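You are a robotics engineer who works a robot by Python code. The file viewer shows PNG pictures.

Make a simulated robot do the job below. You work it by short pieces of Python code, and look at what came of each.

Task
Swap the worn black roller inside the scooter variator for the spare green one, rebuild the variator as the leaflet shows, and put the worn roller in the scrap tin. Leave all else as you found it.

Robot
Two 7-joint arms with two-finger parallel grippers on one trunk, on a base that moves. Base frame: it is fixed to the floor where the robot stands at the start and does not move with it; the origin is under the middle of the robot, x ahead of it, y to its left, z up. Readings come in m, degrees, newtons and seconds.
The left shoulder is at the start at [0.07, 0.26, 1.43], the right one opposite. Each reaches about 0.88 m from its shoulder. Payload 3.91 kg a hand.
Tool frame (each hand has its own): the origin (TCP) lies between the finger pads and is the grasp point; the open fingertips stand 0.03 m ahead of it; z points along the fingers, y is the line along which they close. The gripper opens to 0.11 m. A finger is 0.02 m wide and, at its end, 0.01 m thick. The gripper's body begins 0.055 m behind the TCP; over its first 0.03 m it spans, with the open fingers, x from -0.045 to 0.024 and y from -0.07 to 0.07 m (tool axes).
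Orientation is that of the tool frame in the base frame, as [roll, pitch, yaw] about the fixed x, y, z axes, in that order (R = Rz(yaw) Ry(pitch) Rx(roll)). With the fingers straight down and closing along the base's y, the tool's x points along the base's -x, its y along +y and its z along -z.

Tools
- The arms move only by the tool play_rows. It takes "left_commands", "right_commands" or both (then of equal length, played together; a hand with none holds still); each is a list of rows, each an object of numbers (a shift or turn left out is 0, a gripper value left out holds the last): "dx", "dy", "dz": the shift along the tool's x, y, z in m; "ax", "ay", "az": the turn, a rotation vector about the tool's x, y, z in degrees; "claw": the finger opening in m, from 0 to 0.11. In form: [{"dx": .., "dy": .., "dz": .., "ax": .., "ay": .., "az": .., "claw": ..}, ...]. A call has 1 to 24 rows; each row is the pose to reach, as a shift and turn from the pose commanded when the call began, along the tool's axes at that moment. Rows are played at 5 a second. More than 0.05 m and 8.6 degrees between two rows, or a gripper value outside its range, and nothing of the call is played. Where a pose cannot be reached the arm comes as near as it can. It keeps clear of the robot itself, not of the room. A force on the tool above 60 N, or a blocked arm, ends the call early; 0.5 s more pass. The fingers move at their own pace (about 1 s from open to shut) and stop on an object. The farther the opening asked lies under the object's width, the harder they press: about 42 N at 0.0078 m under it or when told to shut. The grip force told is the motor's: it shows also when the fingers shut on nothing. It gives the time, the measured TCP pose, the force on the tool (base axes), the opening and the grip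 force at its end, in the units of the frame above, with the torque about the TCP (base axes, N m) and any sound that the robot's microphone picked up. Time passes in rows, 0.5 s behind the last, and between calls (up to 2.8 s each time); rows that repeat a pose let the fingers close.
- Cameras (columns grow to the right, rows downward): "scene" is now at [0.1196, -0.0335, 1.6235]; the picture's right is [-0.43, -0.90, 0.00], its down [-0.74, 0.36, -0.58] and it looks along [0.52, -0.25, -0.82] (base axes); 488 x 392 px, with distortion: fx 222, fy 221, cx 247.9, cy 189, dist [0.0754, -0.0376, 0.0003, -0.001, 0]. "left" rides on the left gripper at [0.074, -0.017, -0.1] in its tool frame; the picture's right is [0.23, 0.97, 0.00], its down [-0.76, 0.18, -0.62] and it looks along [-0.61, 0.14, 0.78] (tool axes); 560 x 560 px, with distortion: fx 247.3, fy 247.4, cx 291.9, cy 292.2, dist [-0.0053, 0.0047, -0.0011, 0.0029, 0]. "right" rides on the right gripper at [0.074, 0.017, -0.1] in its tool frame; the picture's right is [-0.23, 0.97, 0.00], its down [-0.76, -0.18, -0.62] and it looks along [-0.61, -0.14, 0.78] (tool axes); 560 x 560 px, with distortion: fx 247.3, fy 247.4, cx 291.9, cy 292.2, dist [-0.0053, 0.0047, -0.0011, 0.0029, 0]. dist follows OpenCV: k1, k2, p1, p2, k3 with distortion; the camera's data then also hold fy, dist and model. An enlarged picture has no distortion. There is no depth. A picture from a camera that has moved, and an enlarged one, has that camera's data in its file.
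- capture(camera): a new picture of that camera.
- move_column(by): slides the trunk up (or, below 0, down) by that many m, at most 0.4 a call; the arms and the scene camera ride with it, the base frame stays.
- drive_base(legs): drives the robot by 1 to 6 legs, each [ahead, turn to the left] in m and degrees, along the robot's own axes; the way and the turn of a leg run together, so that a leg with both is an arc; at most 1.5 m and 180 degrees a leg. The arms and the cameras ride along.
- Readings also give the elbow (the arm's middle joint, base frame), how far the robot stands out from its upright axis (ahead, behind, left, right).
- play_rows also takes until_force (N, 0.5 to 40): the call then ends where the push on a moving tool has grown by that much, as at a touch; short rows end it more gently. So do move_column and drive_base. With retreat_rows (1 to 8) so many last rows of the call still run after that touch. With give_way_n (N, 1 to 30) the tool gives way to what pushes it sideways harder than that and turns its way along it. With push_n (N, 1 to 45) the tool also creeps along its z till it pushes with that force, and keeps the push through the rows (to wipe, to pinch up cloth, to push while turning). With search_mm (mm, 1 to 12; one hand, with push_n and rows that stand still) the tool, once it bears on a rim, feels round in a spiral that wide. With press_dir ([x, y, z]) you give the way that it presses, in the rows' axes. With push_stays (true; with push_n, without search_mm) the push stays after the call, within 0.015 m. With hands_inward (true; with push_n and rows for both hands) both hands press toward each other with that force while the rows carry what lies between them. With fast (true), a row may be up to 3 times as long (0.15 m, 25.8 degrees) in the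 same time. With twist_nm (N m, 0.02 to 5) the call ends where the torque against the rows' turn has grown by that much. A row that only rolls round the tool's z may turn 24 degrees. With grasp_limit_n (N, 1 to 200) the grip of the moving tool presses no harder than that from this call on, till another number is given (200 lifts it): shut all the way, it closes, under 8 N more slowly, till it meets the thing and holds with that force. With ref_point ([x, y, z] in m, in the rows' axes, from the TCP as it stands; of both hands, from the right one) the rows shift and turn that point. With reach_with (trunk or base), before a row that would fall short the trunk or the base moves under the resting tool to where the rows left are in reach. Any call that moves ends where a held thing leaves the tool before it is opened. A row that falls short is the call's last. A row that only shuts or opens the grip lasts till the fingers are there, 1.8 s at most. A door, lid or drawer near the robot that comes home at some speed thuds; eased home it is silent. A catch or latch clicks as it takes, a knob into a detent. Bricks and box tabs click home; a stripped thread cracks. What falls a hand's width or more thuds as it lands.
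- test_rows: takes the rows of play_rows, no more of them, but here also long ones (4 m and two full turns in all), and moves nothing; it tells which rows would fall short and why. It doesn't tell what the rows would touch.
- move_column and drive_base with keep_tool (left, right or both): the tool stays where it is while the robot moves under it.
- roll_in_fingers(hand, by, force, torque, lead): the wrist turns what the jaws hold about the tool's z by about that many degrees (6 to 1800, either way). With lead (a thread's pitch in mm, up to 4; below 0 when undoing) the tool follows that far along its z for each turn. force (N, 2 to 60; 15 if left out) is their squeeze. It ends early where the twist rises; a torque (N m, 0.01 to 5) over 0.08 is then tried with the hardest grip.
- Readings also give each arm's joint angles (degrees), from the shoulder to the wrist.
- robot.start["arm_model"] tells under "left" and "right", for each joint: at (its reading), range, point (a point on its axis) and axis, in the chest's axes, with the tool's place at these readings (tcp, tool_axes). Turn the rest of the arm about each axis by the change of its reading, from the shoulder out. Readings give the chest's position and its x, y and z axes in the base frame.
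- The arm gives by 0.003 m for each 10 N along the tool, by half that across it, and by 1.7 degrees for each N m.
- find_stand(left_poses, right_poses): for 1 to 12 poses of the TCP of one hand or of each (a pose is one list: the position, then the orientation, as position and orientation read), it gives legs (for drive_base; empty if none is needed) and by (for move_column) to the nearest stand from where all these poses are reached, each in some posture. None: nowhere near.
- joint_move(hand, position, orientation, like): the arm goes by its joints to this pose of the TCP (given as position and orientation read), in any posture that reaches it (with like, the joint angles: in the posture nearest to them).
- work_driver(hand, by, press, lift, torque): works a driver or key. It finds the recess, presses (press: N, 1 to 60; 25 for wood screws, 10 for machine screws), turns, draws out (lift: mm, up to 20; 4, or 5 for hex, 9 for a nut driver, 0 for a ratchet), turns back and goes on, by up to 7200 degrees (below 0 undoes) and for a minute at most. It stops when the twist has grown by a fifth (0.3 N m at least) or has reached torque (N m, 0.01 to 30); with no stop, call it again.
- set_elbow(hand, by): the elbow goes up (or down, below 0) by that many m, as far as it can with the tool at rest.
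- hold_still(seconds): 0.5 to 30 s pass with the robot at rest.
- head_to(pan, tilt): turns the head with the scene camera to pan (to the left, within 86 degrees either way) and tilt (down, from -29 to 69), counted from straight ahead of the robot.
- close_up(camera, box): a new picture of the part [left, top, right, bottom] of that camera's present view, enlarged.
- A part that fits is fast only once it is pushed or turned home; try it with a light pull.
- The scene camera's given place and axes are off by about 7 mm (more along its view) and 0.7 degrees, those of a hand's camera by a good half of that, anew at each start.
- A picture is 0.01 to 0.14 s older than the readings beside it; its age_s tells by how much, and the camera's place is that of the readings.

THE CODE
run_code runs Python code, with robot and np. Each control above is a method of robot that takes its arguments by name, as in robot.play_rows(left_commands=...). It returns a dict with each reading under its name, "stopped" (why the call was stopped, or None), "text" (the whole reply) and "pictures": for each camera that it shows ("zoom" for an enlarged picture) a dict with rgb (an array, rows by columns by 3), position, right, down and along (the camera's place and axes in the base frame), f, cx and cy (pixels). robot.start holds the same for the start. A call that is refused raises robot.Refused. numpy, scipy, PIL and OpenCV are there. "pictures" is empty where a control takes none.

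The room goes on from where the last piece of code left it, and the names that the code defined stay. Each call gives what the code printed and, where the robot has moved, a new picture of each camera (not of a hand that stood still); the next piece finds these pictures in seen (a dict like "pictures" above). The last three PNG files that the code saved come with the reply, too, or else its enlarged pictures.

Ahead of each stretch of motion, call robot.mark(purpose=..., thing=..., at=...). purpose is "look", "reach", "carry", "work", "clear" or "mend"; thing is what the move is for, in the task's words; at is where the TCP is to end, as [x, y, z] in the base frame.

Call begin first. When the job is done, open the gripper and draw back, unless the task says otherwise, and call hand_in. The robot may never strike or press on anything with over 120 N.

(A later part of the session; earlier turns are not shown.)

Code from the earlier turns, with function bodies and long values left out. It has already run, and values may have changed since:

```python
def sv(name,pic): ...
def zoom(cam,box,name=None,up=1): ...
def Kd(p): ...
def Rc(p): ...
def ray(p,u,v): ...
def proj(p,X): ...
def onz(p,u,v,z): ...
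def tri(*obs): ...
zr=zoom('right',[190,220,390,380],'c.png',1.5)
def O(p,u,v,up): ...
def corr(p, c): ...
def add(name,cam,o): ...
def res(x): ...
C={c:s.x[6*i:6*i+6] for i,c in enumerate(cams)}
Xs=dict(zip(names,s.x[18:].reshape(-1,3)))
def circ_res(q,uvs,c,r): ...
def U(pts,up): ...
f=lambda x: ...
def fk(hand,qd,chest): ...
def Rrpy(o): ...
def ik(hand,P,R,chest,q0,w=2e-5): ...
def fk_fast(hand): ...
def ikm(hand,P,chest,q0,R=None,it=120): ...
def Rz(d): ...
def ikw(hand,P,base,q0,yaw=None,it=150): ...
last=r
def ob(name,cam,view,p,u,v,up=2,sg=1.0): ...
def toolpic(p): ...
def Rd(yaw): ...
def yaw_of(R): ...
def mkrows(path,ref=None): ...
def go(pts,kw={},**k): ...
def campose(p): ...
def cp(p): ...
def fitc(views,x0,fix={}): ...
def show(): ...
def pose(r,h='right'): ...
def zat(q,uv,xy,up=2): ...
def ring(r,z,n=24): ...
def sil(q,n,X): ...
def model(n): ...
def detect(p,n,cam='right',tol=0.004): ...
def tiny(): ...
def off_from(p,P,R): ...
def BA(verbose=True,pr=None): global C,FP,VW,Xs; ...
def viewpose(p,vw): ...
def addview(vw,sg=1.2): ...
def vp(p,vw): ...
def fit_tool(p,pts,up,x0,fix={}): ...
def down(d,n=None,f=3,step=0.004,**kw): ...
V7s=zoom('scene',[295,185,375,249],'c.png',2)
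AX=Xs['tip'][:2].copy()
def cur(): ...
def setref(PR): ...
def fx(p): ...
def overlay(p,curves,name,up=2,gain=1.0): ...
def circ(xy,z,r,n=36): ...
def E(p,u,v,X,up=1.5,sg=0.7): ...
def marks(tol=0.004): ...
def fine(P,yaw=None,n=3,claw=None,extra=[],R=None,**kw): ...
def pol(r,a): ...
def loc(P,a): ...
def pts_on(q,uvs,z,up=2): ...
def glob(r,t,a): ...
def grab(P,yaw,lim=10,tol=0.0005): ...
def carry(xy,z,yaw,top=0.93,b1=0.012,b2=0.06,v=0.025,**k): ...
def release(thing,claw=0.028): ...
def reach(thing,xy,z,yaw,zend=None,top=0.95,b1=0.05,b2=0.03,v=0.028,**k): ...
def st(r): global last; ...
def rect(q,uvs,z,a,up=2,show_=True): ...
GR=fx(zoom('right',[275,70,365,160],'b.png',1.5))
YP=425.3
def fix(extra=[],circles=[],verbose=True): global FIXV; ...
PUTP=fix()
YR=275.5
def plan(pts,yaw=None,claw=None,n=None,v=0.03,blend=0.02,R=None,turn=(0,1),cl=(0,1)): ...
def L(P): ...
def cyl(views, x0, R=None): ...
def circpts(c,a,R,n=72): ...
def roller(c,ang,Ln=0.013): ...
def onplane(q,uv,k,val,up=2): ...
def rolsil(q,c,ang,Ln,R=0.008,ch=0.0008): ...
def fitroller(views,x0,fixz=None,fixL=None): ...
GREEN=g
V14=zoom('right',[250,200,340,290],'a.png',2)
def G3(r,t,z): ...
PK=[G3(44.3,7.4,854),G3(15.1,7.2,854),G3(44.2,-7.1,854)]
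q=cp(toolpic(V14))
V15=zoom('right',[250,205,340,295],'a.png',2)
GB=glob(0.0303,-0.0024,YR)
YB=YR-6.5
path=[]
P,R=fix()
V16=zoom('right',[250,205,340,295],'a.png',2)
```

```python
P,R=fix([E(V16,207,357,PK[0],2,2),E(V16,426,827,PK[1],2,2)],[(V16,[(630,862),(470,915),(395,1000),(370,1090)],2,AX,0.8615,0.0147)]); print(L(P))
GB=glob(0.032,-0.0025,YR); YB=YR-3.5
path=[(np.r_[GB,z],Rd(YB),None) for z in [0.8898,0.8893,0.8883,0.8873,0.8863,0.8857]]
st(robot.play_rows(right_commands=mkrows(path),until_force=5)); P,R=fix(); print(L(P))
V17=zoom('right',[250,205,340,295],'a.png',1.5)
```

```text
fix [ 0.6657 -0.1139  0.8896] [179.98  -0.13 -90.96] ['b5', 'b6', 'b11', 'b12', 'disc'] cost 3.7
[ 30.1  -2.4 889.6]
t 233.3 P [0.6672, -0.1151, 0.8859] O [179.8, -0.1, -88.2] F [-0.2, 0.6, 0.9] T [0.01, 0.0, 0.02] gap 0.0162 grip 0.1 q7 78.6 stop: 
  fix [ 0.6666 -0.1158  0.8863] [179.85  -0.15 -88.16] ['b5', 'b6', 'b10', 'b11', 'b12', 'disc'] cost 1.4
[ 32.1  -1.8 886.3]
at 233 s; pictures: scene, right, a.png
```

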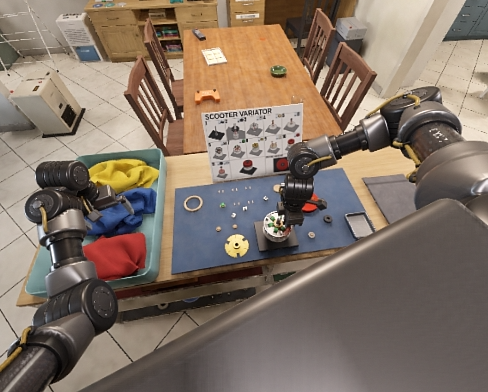

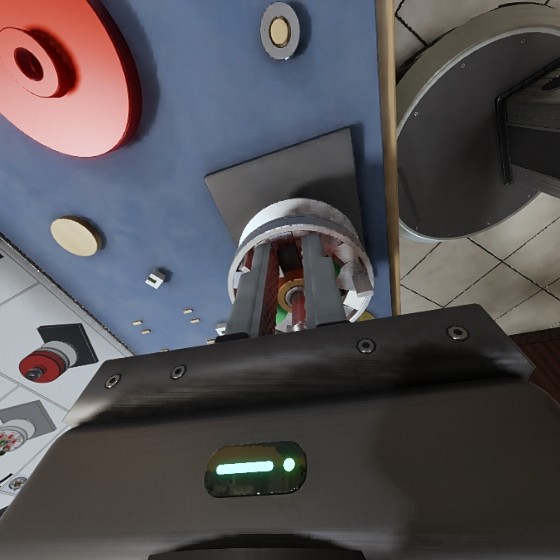

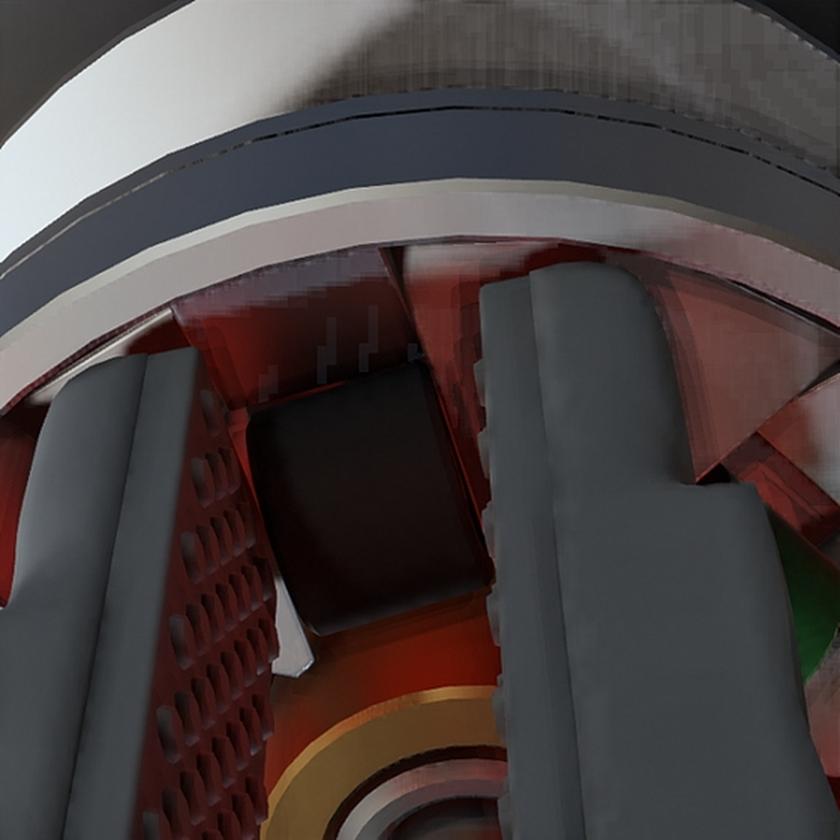

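```python
st(robot.play_rows(right_commands=[dict(dy=-0.0011,claw=0.0),dict(dy=-0.0011)],grasp_limit_n=12))
HB=zoom('right',[250,205,340,295],'b.png',1)
if 0.0105<last['right_finger_gap']<0.0138:
    robot.mark(purpose='carry',thing='worn black roller',at=[0.672,-0.405,0.81])
    st(robot.play_rows(right_commands=[dict(dz=-d) for d in (0.002,0.005,0.009,0.014,0.02,0.027,0.034,0.04)],until_force=6))
P,R=fix(); print(L(P))
V18=zoom('right',[230,175,360,305],'a.png',2)
```

```text
t 234.1 P [0.667, -0.1165, 0.8859] O [179.8, -0.1, -88.2] F [-0.6, 0.1, 0.6] T [0.0, -0.03, -0.02] gap 0.0126 grip 8.2 q7 78.5 stop: 
t 236.3 P [0.6668, -0.1154, 0.9242] O [-179.9, -0.1, -88.1] F [0.2, 0.4, 0.1] T [-0.01, 0.02, -0.02] gap 0.0126 grip 8.4 q7 83.8 stop: 
  fix [ 0.6667 -0.1156  0.9247] [-179.93   -0.12  -88.11] ['b3', 'b4', 'b5', 'b6', 'b9', 'b10', 'b11', 'b12', 'pegL2', 'disc'] cost 0.4
[ 31.9  -1.6 924.7]
at 236 s; pictures: scene, right, b.png, a.png
```

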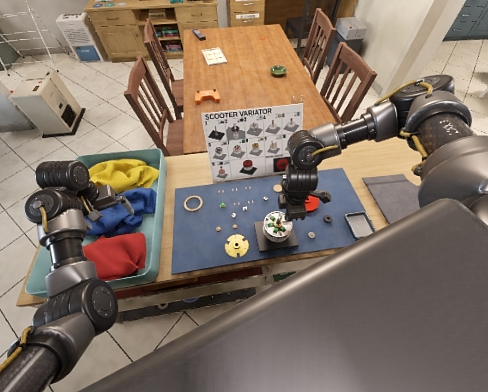

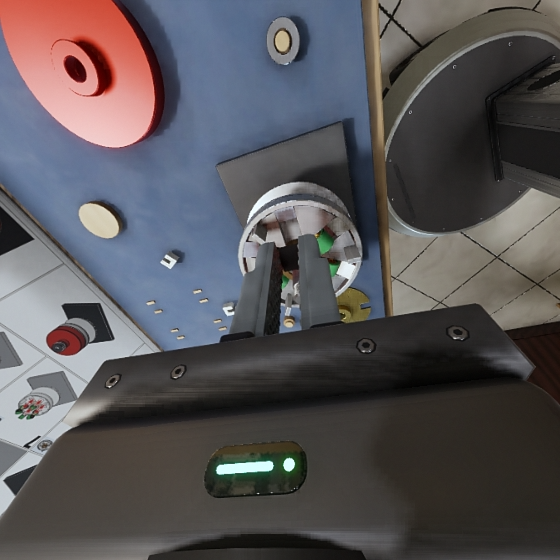

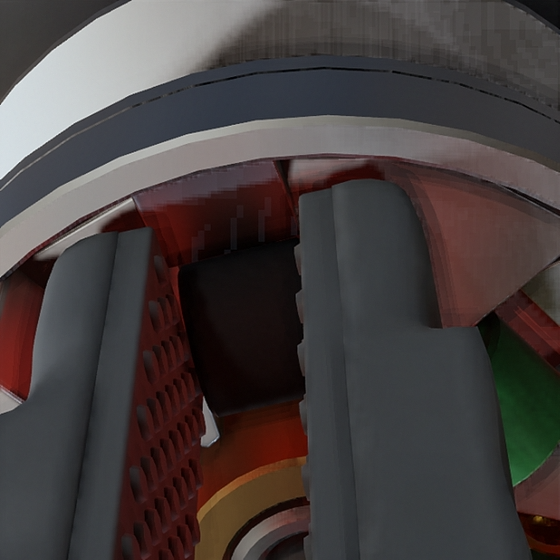

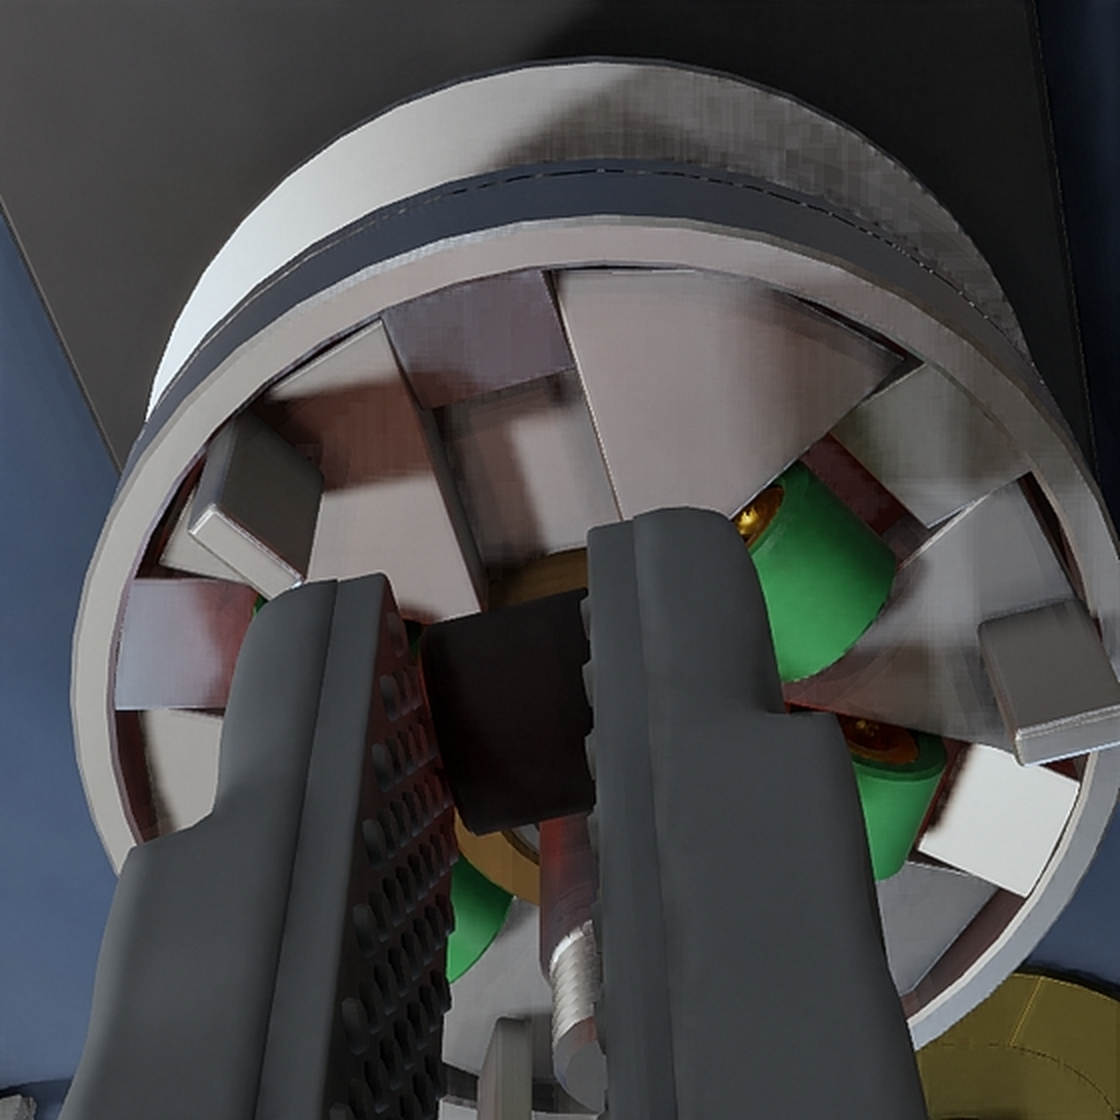

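```python
q0_=corr(zr,C['right']+VW['right0']); qs=corr(V7s,C['scene'])
T_=[]
for a,b in [((255,371),(738,637)),((340,526),(621,366)),((182,562),(848,334))]:
    X,e=tri(O(q0_,*a,1.5),O(qs,*b,2)); print(X,e); T_.append(X)
TIN=(T_[0]+T_[2])/2; print(TIN)
print('pocket now',[L(p) for p in pts_on(fx(V18),[(380,319),(553,271),(481,611)],0.854)],'rib',[L(p) for p in pts_on(fx(V18),[(303,584),(213,504)],0.874)])
tiny()
```

```text
[ 0.6306 -0.3783  0.7808] [0.0001, 0.0001]
[ 0.7242 -0.3698  0.783 ] [0.0008, 0.0008]
[ 0.7324 -0.4502  0.7811] [0.0002, 0.0002]
[ 0.6815 -0.4143  0.781 ]
pocket now [array([ 45. ,   6.8, 854. ]), array([ 44.8,  -8. , 854. ]), array([ 16.9,   6.9, 854. ])] rib [array([ 33.3,  16.2, 874. ]), array([ 41.7,  20.5, 874. ])]
at 236 s; pictures: none.png
```

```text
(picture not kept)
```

```python
robot.mark(purpose='carry',thing='worn black roller',at=[float(TIN[0]),float(TIN[1]),0.806])
go([[*(TIN[:2]+[0,0.01]),0.92],[*TIN[:2],0.813]],yaw=275.3,blend=0.09,v=0.028)
down(0.012,step=0.002,f=1.8); fix()
Z=zoom('right',[200,150,400,350],'a.png',1)
```

```text
t 240.6 P [0.6806, -0.4143, 0.8131] O [-180.0, 0.2, -84.9] F [0.2, 0.2, 0.6] T [0.01, 0.02, -0.03] gap 0.0125 grip 8.3 q7 28.4 stop: 
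t 242.2 P [0.6809, -0.415, 0.8059] O [-180.0, 0.2, -84.9] F [-0.3, -0.3, 0.3] T [0.0, 0.01, -0.02] gap 0.0125 grip 8.1 q7 28.5 stop: stopped in row 5 (right hand): the force on the tool changed by as much as was asked; the 
  fix [ 0.6821 -0.4152  0.8066] [-179.97    0.17  -84.97] [] cost 0.0
at 242 s; pictures: scene, right, a.png
```

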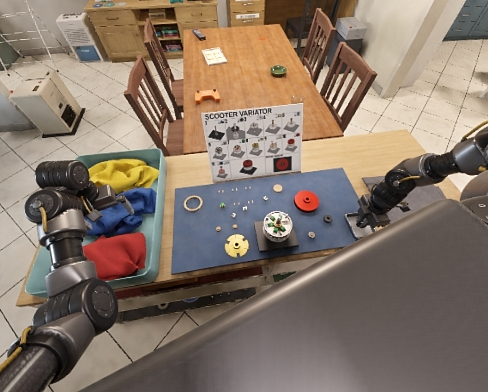

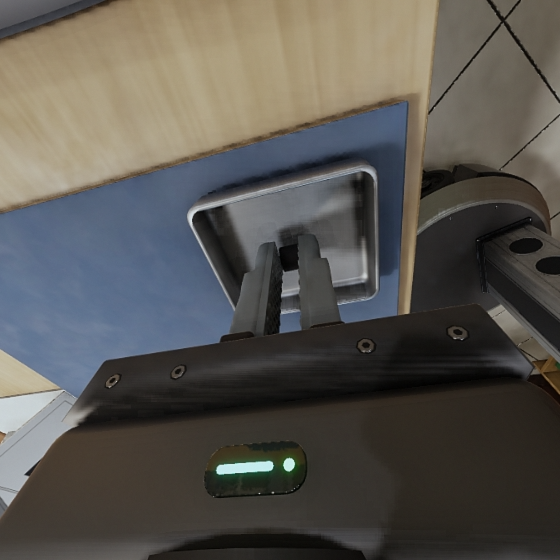

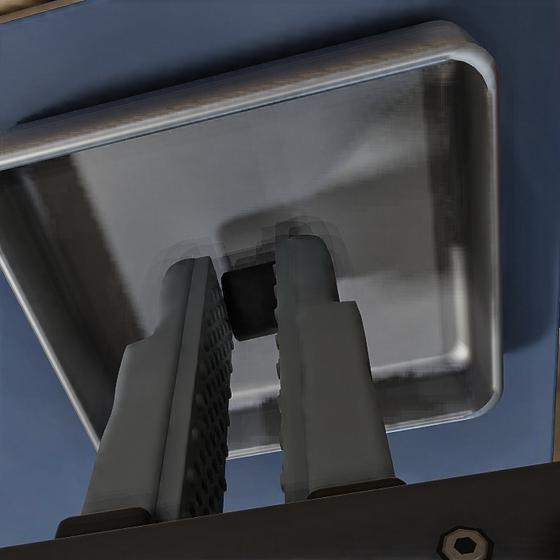

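```python
release('worn black roller',0.024)
Z=zoom('right',[200,150,400,350],'b.png',1)
GG=GREEN[:2]+0.006*np.array([np.cos(np.radians(275.3)),np.sin(np.radians(275.3))])
print(robot.test_rows(right_commands=mkrows([([0.69,-0.41,0.91],Rd(275.3),None),([*GG,0.91],Rd(275.3),None),([*GG,0.803],Rd(275.3),None)]))['text'])
reach('spare green roller',GG,0.818,275.3,zend=0.803,top=0.92,b1=0.06,b2=0.06,v=0.042); fix()
V19=zoom('right',[250,195,340,285],'a.png',2)
```

```text
t 242.8 P [0.6812, -0.4153, 0.806] O [-180.0, 0.2, -84.9] F [0.0, -0.8, -0.3] T [0.0, -0.02, -0.03] gap 0.0235 grip 0.0 q7 28.5 stop: 
every row is in reach
t 247.8 P [0.8038, 0.1148, 0.8172] O [179.9, 0.1, -84.5] F [0.5, -0.2, 0.1] T [-0.01, 0.03, -0.01] gap 0.0235 grip 0.2 q7 54.4 stop: 
  fix [0.8044 0.1144 0.8166] [179.87   0.09 -84.45] ['b1', 'b2', 'b3', 'b4', 'b5', 'b9', 'b10', 'pegL1', 'pegL2'] cost 3.4
at 248 s; pictures: scene, right, b.png, a.png
```

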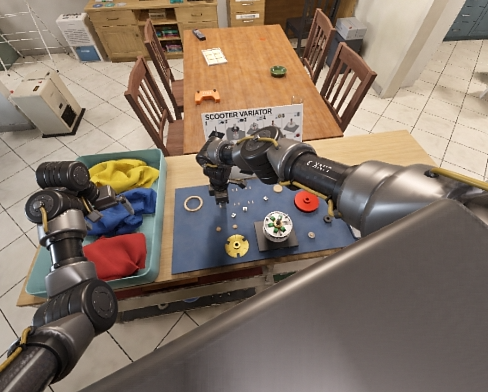

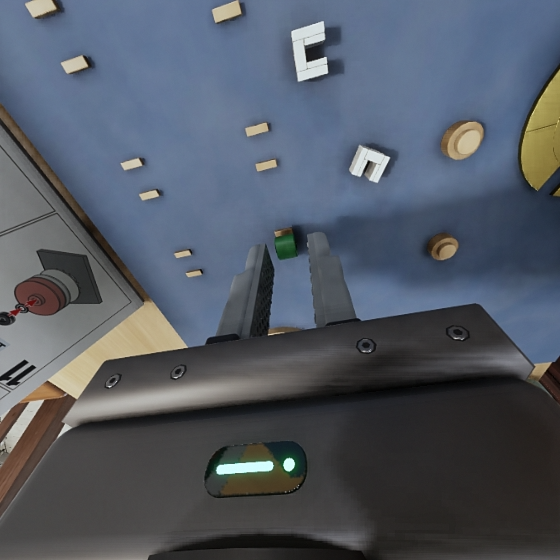

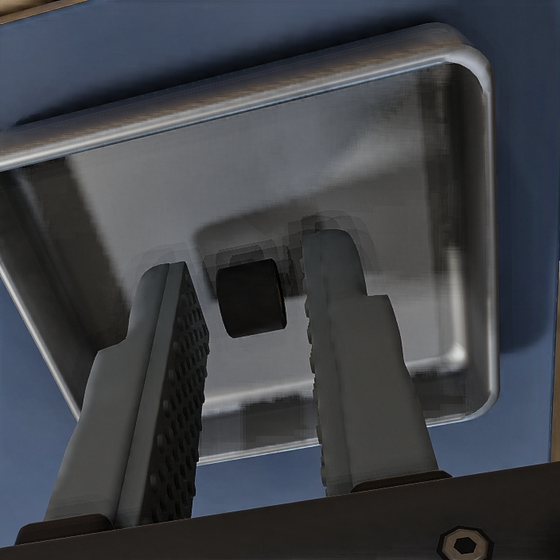

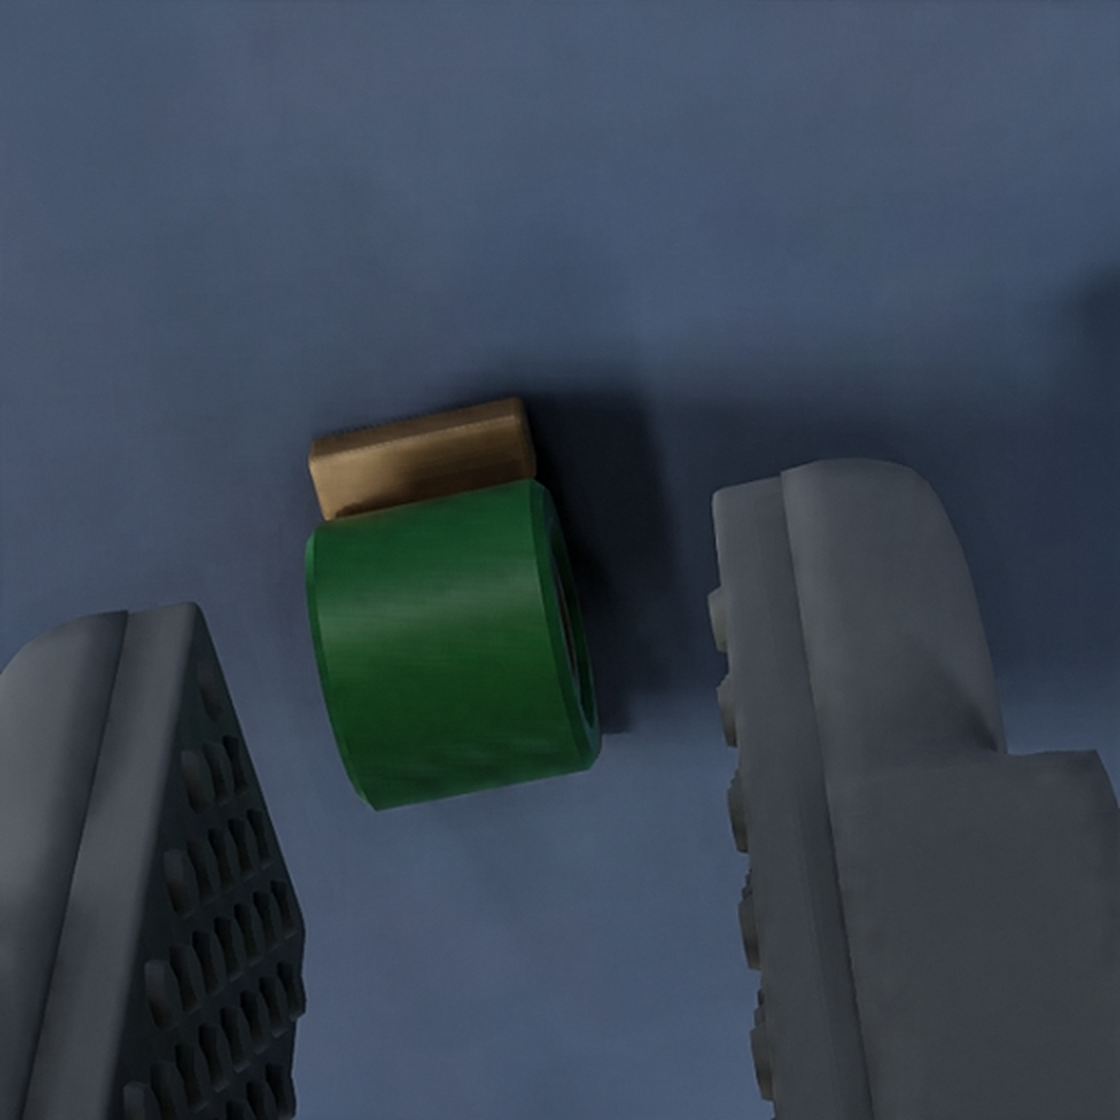

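```python
g,e=fitroller([(cp(fx(V19)),[(325,521),(430,498),(530,478),(546,488),(575,590),(601,735),(592,768),(480,791),(377,811),(355,790),(322,680),(305,560),(310,535)],2),(cp(GR),[(222,432),(320,325),(416,215),(440,213),(510,305),(570,400),(637,505),(634,535),(540,630),(440,726),(420,725),(320,603),(270,535),(219,462)],1.5)],GREEN); print(g,e)
g,e=fitroller([(cp(fx(V19)),[(325,521),(430,498),(530,478),(546,488),(575,590),(601,735),(592,768),(480,791),(377,811),(355,790),(322,680),(305,560),(310,535)],2)],GREEN,fixz=0.7707); print(g,e)
GG=g[:2]+0.006*np.array([np.cos(np.radians(275.3)),np.sin(np.radians(275.3))])
P0,_=cur()
go([[*GG,0.811],[*GG,0.8032]],yaw=275.3,v=0.007,blend=0.004); fix()
grab([*GG,0.8031],275.3,lim=12,tol=0.0008); fix()
HG=zoom('right',[255,220,325,290],'a.png',1.5)
```

```text
[0.8073 0.1194 0.7691 5.0679 0.0131] 1.39
[0.8072 0.1186 0.7707 5.6659 0.0129] 0.73
t 249.1 P [0.8098, 0.1126, 0.8042] O [179.7, -0.1, -85.0] F [-0.4, -0.2, 0.3] T [-0.01, -0.01, -0.03] gap 0.0235 grip 0.1 q7 53.1 stop: 
  fix [0.8092 0.1132 0.8038] [179.74  -0.2  -84.94] ['b1', 'b2', 'b3', 'b4', 'b5', 'b9', 'b10', 'pegL1', 'pegL2'] cost 3.5
  off [-1.4 -0.6 -0.7]
t 251.1 P [0.8074, 0.1127, 0.8024] O [-179.6, 0.0, -84.4] F [1.1, -0.6, 0.5] T [0.01, -0.02, -0.01] gap 0.012 grip 13.2 q7 52.5 stop: 
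  fix [0.8072 0.1129 0.8023] [-179.63    0.06  -84.43] ['b1', 'b2', 'b3', 'b4', 'b5', 'b9', 'b10', 'pegL1', 'pegL2'] cost 3.8
at 251 s; pictures: scene, right, a.png
```

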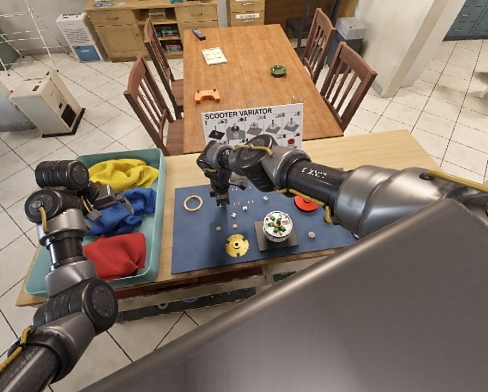

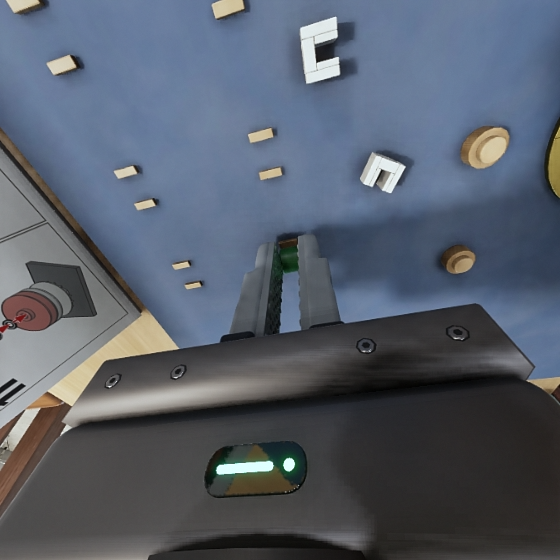

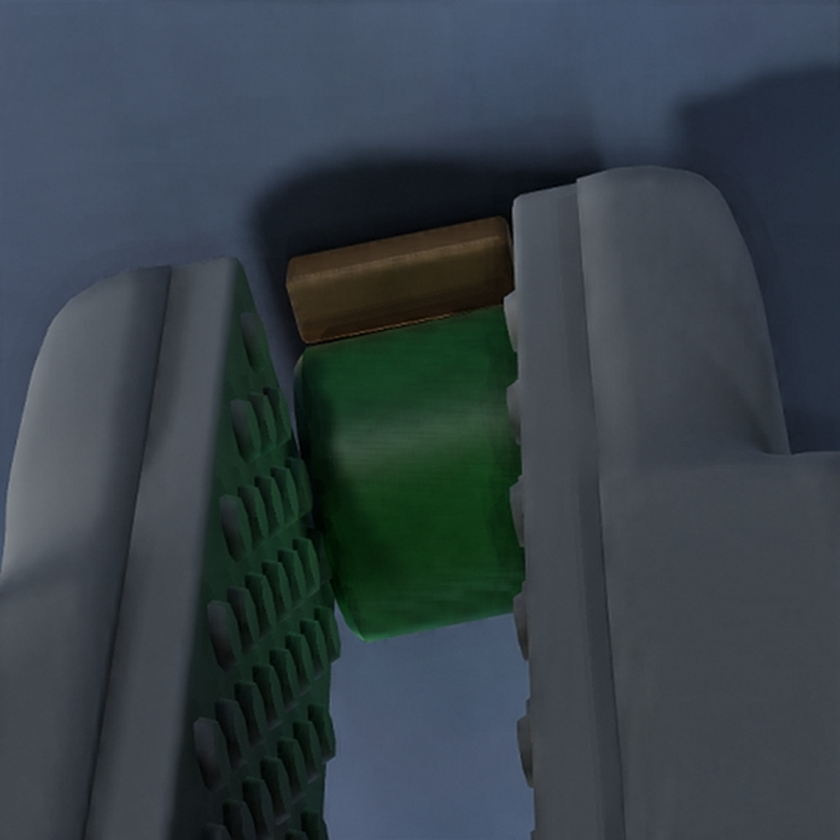

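```python
robot.mark(purpose='carry',thing='spare green roller',at=[float(v) for v in G3(31.3,-0.6,886)])
carry(glob(0.0315,-0.0006,YR),0.918,YR,top=0.965,b1=0.07,b2=0.025,v=0.032); P,R=fix(); print(L(P))
V20=zoom('right',[245,190,345,290],'a.png',2)
```

```text
t 255.3 P [0.6666, -0.1164, 0.9196] O [179.6, 0.0, -84.5] F [-1.2, -0.1, -0.2] T [-0.01, 0.0, 0.0] gap 0.0125 grip 12.6 q7 78.7 stop: 
  fix [ 0.6673 -0.1159  0.92  ] [179.59  -0.01 -84.47] ['b3', 'b4', 'b5', 'b6', 'b9', 'b10', 'b11', 'b12', 'disc'] cost 0.5
[ 32.3  -1.  920. ]
at 255 s; pictures: scene, right, a.png
```

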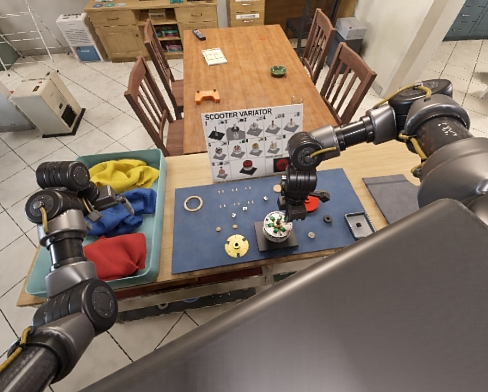

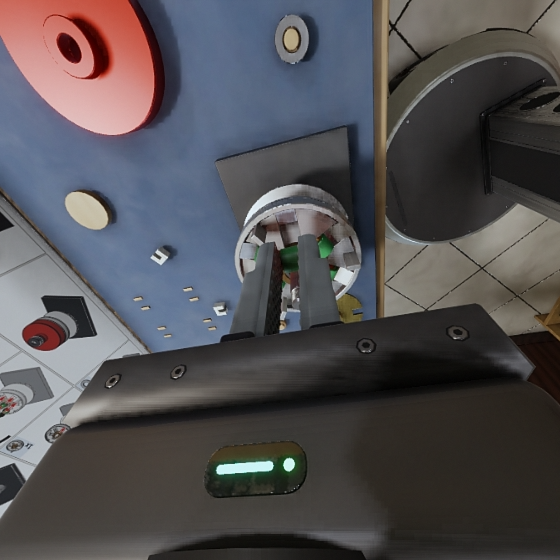

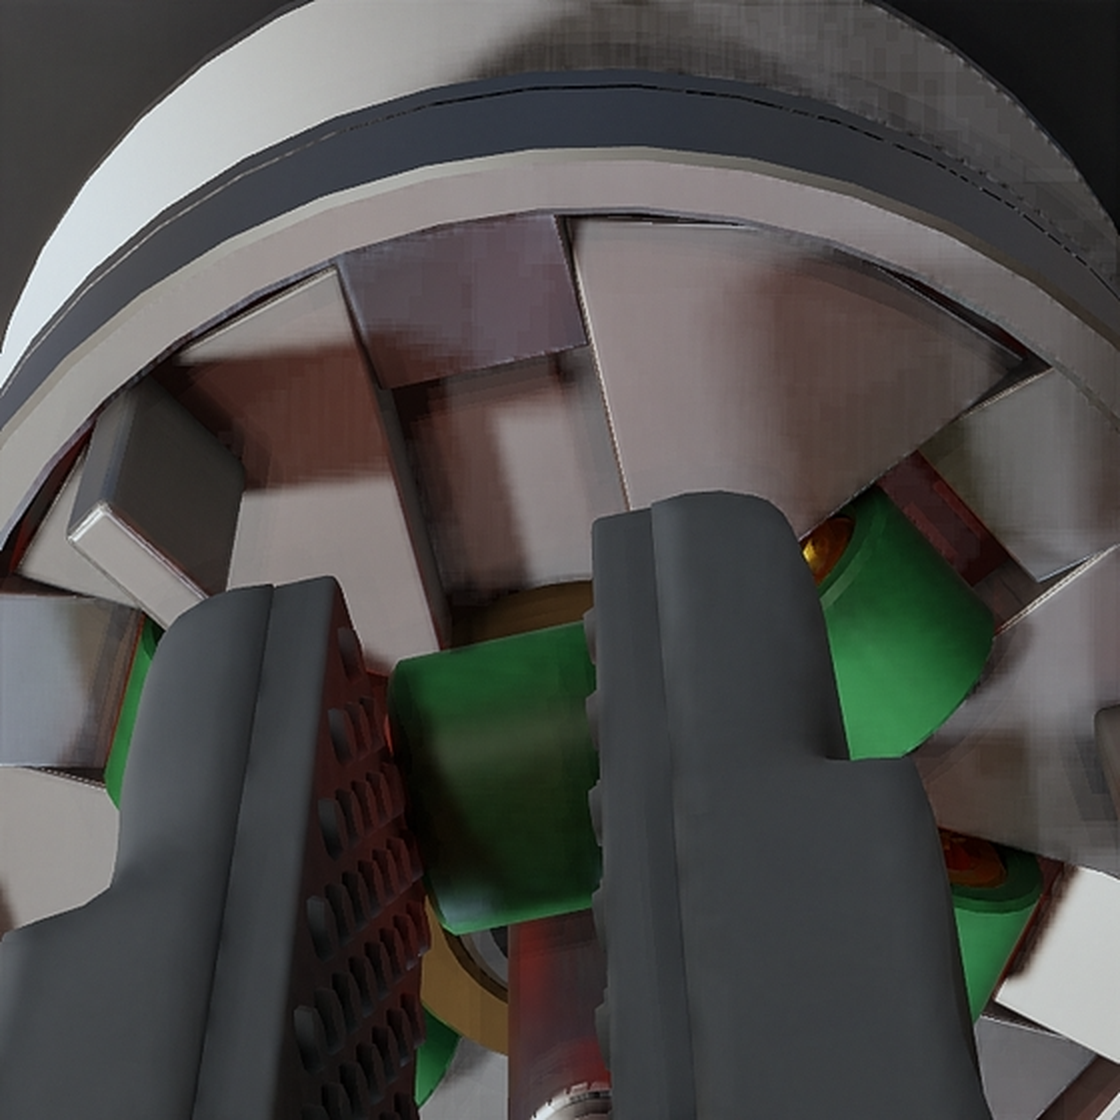

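```python
q=fx(V20)
w1=pts_on(q,[(336,263),(438,648)],0.854); w2=pts_on(q,[(567,220),(627,510)],0.854); rb=pts_on(q,[(103,501),(204,598),(68,537),(166,630)],0.874)
print([L(p) for p in w1],[L(p) for p in w2],[L(p) for p in rb])
s=cyl([(cp(toolpic(V20)),[(405,660),(580,624),(458,934),(590,909)],2)],np.array([-0.006,0,0.032,np.pi/2,0.008]),0.008); print('roller in tool',s.x)
tiny()
```

```text
[array([ 45.2,   6.5, 854. ]), array([ 17.7,   6.9, 854. ])] [array([ 44.6,  -8.1, 854. ]), array([ 24.8,  -7.8, 854. ])] [array([ 41.9,  20.4, 874. ]), array([ 34.6,  16.6, 874. ]), array([ 40.2,  23.2, 874. ]), array([ 33.1,  19.4, 874. ])]
roller in tool [-0.0075 -0.      0.0346  1.5709  0.008 ]
at 255 s; pictures: none.png
```

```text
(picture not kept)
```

```python
P,R=cur(); Rk=Rz(-2.5)@R
path=[(G3(31.8,t,z),Rk,None) for t,z in [(-1.6,917),(-1.9,912),(-1.9,907),(-1.9,903),(-1.9,900.5),(-1.0,899),(-0.6,897.5),(-0.6,896),(-0.6,894),(-0.6,892),(-0.6,890),(-0.6,888),(-0.6,886.5),(-0.6,885),(-0.6,883.8)]]
st(robot.play_rows(right_commands=mkrows(path),until_force=4)); P,R=fix(); print(L(P))
V21=zoom('right',[250,205,340,295],'a.png',2)
```

```text
t 259.0 P [0.668, -0.1164, 0.8846] O [179.6, 0.0, -87.0] F [0.0, 1.1, 1.1] T [0.01, 0.01, 0.0] gap 0.0125 grip 13.2 q7 76.8 stop: stopped in row 15 (right hand): the force on the tool changed by as much as was asked; the
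  fix [ 0.6686 -0.1151  0.8853] [179.62   0.   -86.99] ['b4', 'b5', 'b6', 'b10', 'b11', 'b12', 'disc'] cost 0.6
[ 31.7   0.3 885.3]
at 259 s; pictures: scene, right, a.png
```

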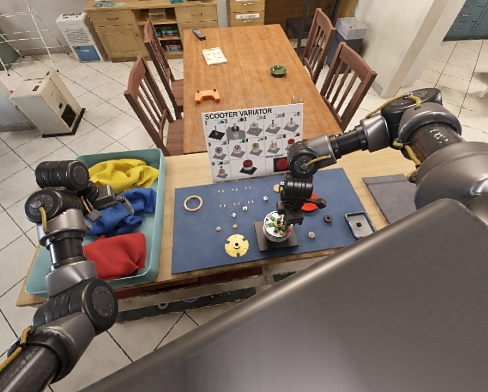

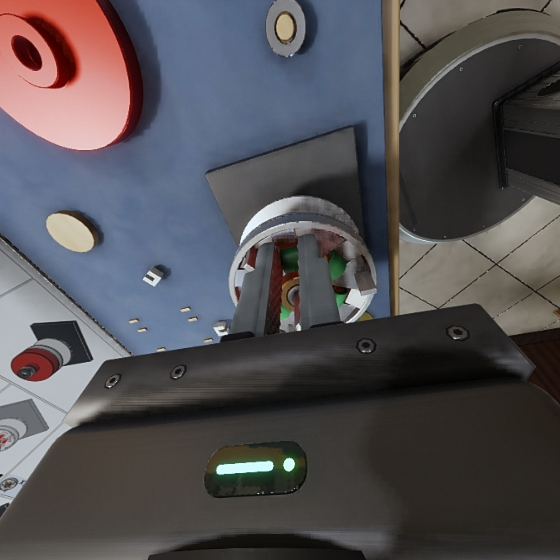

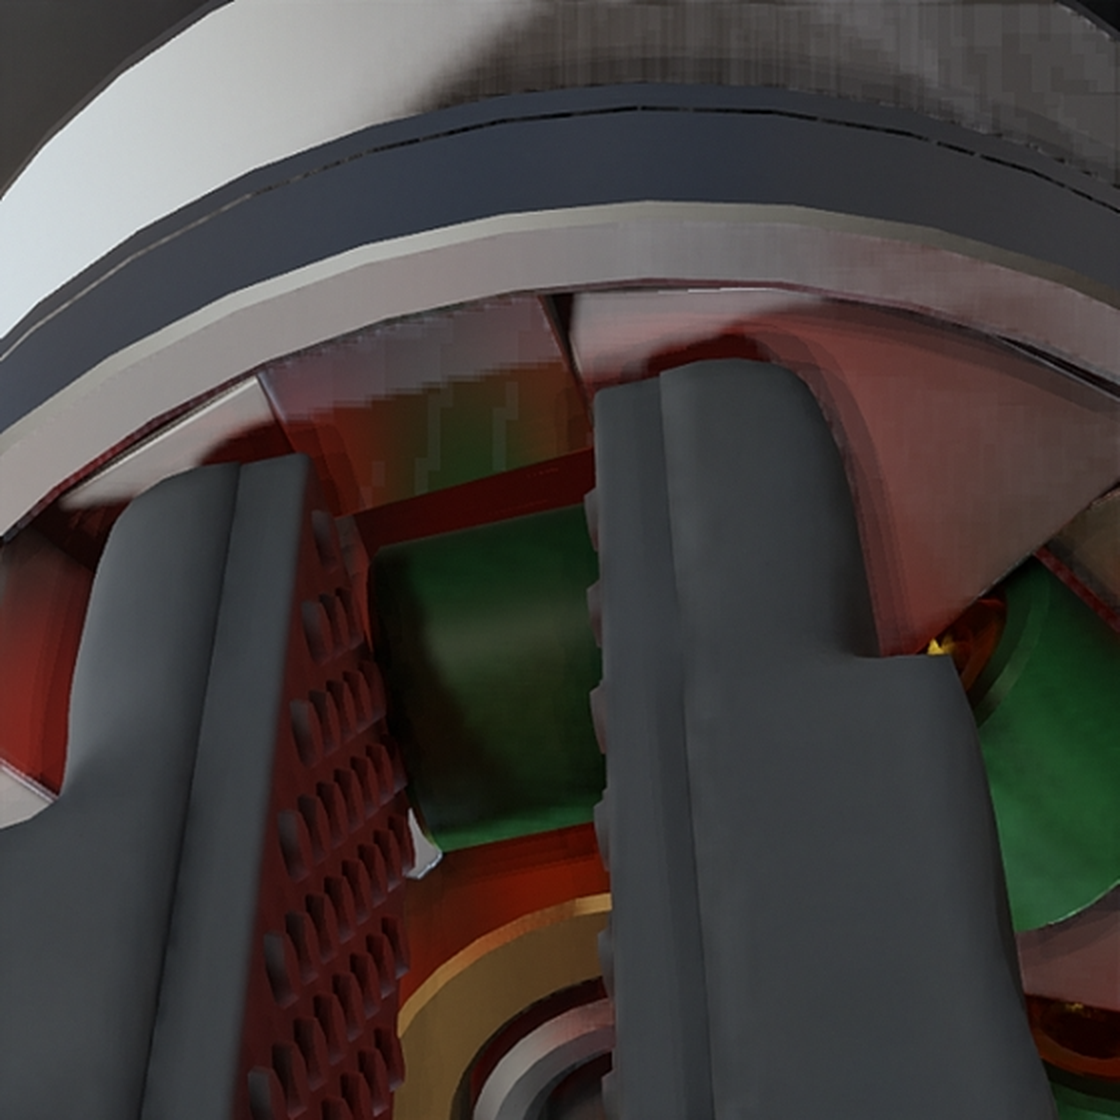

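```python
robot.mark(purpose='clear',thing='spare green roller',at=[float(v) for v in G3(31.7,-1,925)])
st(robot.play_rows(right_commands=[dict(dy=0.0013,claw=0.0158),dict(dy=0.0013)]))
st(robot.play_rows(right_commands=[dict(dz=-d) for d in (0.002,0.005,0.009,0.014,0.02,0.027,0.035,0.044,0.052)])); P,R=fix(); print(L(P))
V22=zoom('right',[230,170,360,300],'a.png',1.5)
```

```text
t 259.6 P [0.6662, -0.1147, 0.8843] O [179.6, 0.0, -87.1] F [0.9, 0.0, 0.7] T [-0.02, -0.01, -0.01] gap 0.0164 grip 0.1 q7 77.0 stop: 
t 261.8 P [0.6673, -0.1145, 0.9358] O [179.6, 0.0, -87.0] F [0.2, -1.0, 0.2] T [-0.02, -0.01, 0.01] gap 0.0162 grip 0.0 q7 83.9 stop: 
  fix [ 0.6675 -0.1146  0.937 ] [179.59  -0.04 -87.02] ['b3', 'b4', 'b5', 'b6', 'b9', 'b10', 'b11', 'b12', 'pegL2', 'disc'] cost 1.0
[ 31.   -0.8 937. ]
at 262 s; pictures: scene, right, a.png
```

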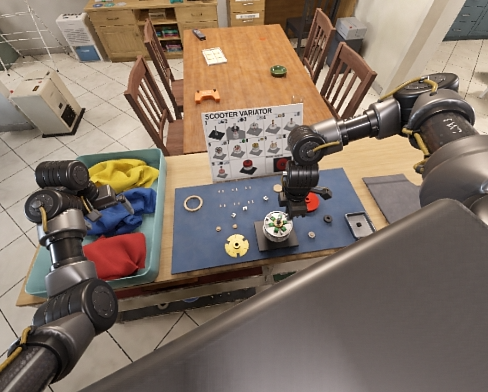

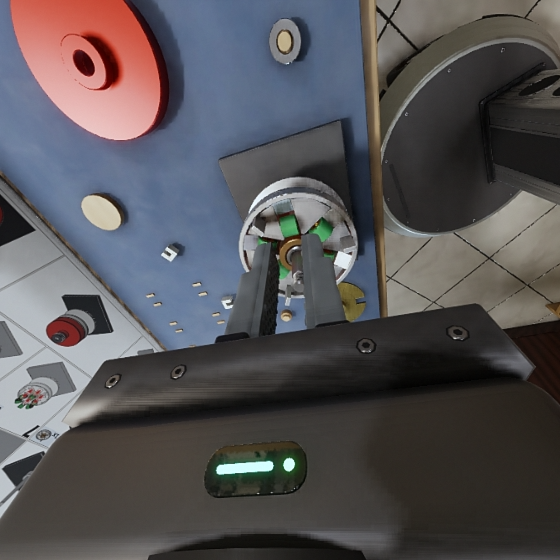

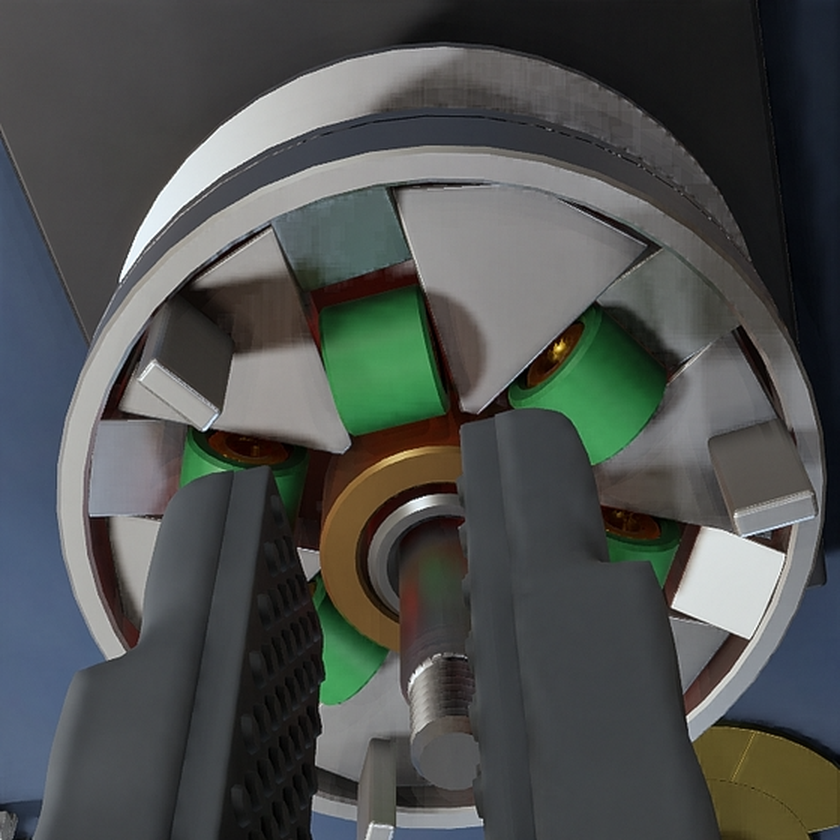

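```python
fix([E(V22,444,760,Xs['tip'])]); q=fx(V22)
ra,_=rect(q,[(206,431),(221,414),(155,359),(137,377)],0.874,305.3,1.5); rb_,_=rect(q,[(732,511),(737,536),(818,517),(812,492)],0.874,185.3,1.5)
print('hub',fitc([(q,[(440,455),(370,478),(330,545),(345,610),(385,645)],1.5)],[*AX,0.8615,0.0147],dict(z=0.8615,r=0.0147)))
robot.mark(purpose='reach',thing='ramp plate',at=[float(PUTP[0][0]),float(PUTP[0][1]),0.7966])
P0,_=cur(); PPn=PUTP[0][:2]
go([[P0[0],P0[1],0.962],[*PPn,0.955],[*PPn,0.803]],yaw=YP,claw=0.038,cl=(0.1,1),blend=[0.02,0.06],n=24,turn=(0.0,0.9)); fix()
V23=zoom('right',[215,150,365,300],'a.png',1.5); Zs6=zoom('scene',[262,208,298,237],'b.png',1.5)
```

```text
fix [ 0.6661 -0.1147  0.9377] [179.68  -0.08 -87.12] ['b3', 'b4', 'b5', 'b6', 'b9', 'b10', 'b11', 'b12', 'pegL2', 'disc'] cost 11.1
centre [ 0.6891 -0.1176  0.874 ] loc [41.5 -0.1] dir 306.3 (np.float64(306.8), np.float64(305.8)) size [9.5 2.9]
centre [ 0.6242 -0.0907  0.874 ] loc [41.5  3.3] dir 187.0 (np.float64(185.2), np.float64(188.8)) size [9.4 3.5]
hub (array([ 0.6647, -0.0842,  0.8615,  0.0147]), 0.00019)
t 267.0 P [0.632, 0.0667, 0.8015] O [-179.8, -0.1, 65.3] F [-0.8, 0.5, -0.2] T [-0.03, 0.01, 0.04] gap 0.0381 grip 0.1 q7 -60.5 stop: 
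  fix [0.6322 0.0677 0.8022] [-179.82   -0.22   65.29] ['pegL2'] cost 1.1
at 267 s; pictures: scene, right, a.png, b.png
```

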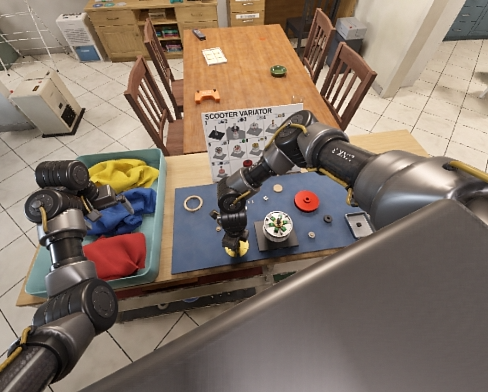

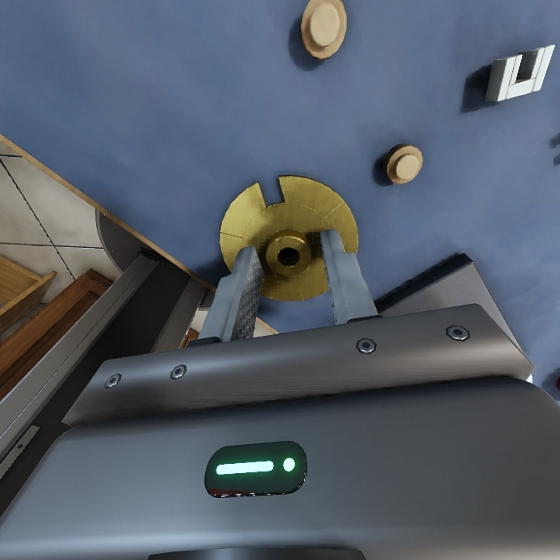

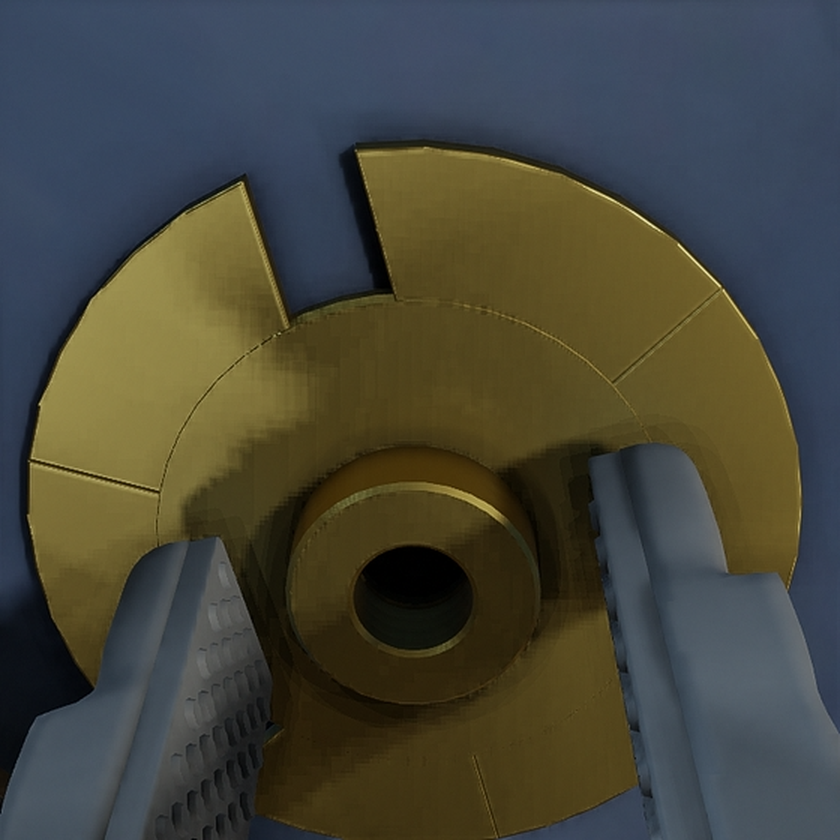

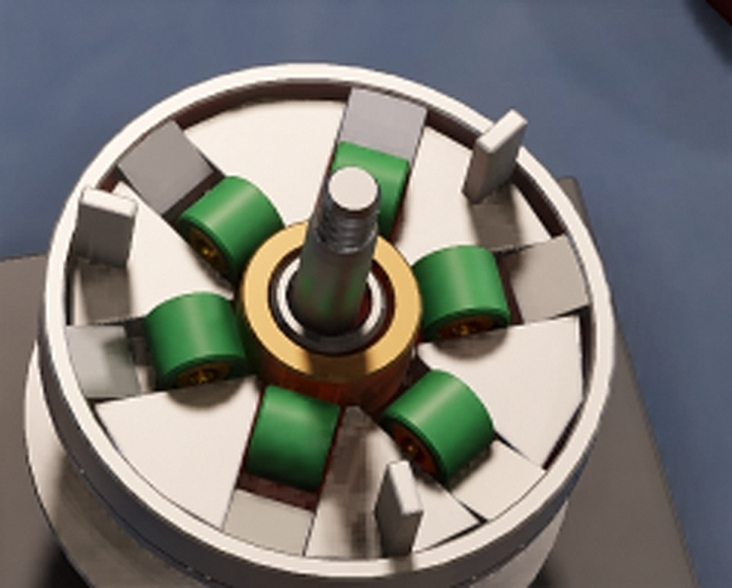

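```python
q=fx(V23)
PLpts=[(420,146),(570,176),(720,289),(800,480),(793,580),(637,785),(497,836),(262,815),(95,685),(30,461),(92,300),(243,181)]
pc,e=fitc([(q,PLpts,1.5)],[0.63,0.067,0.766,0.044],dict(r=0.0439)); print(pc,e)
hc,e=fitc([(q,[(415,489),(293,595),(535,595),(330,522),(500,522),(415,702),(330,672),(500,672)],1.5)],[0.63,0.067,0.776,0.0134],dict(z=pc[2]+0.0105)); print(hc,e)
nt=pts_on(q,[(288,328),(396,299),(357,150),(243,181)],pc[2],1.5); v=nt.mean(0)[:2]-pc[:2]; NA=np.degrees(np.arctan2(v[1],v[0])); print('notch angle',NA)
qs=corr(Zs6,C['scene']); d=Xs['tip']-onz(qs,*U([(353,188)],1.5)[0],Xs['tip'][2]); qs['position']=qs['position']+d
for uv in [(502,132),(107,205),(402,486)]:
    v=onz(qs,*U([uv],1.5)[0],0.874)[:2]-AX; print(np.linalg.norm(v).round(4),(np.degrees(np.arctan2(v[1],v[0]))%360).round(1))
def fine2(P,dyaw=0,n=3,extra=[],**kw):
    """shift only, keeping the tool's present turn"""
    P0,R0=cur(); path=plan([P],n=n,R=Rz(dyaw)@R0); path+=[(path[-1][0],path[-1][1],c) for c in extra]
    return st(robot.play_rows(right_commands=mkrows(path),**kw))
fine2([*pc[:2],pc[2]+0.0318],n=3,extra=[0.0],grasp_limit_n=20); fix()
HP4=zoom('right',[215,150,365,300],'a.png',1.5)
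```

```text
[0.6302 0.0665 0.7633 0.0439] 0.00017
[0.6303 0.0665 0.7738 0.0133] 0.0001
notch angle 66.89087616379301
0.0411 306.1
0.0401 68.9
0.0412 187.8
t 269.2 P [0.6297, 0.067, 0.7953] O [-179.8, 0.0, 65.0] F [0.4, 0.1, 0.0] T [0.01, 0.02, 0.01] gap 0.0267 grip 18.0 q7 -61.0 stop: 
  fix [0.63   0.0667 0.7955] [-179.83   -0.07   65.09] ['pegL2'] cost 0.1
at 269 s; pictures: scene, right, a.png
```

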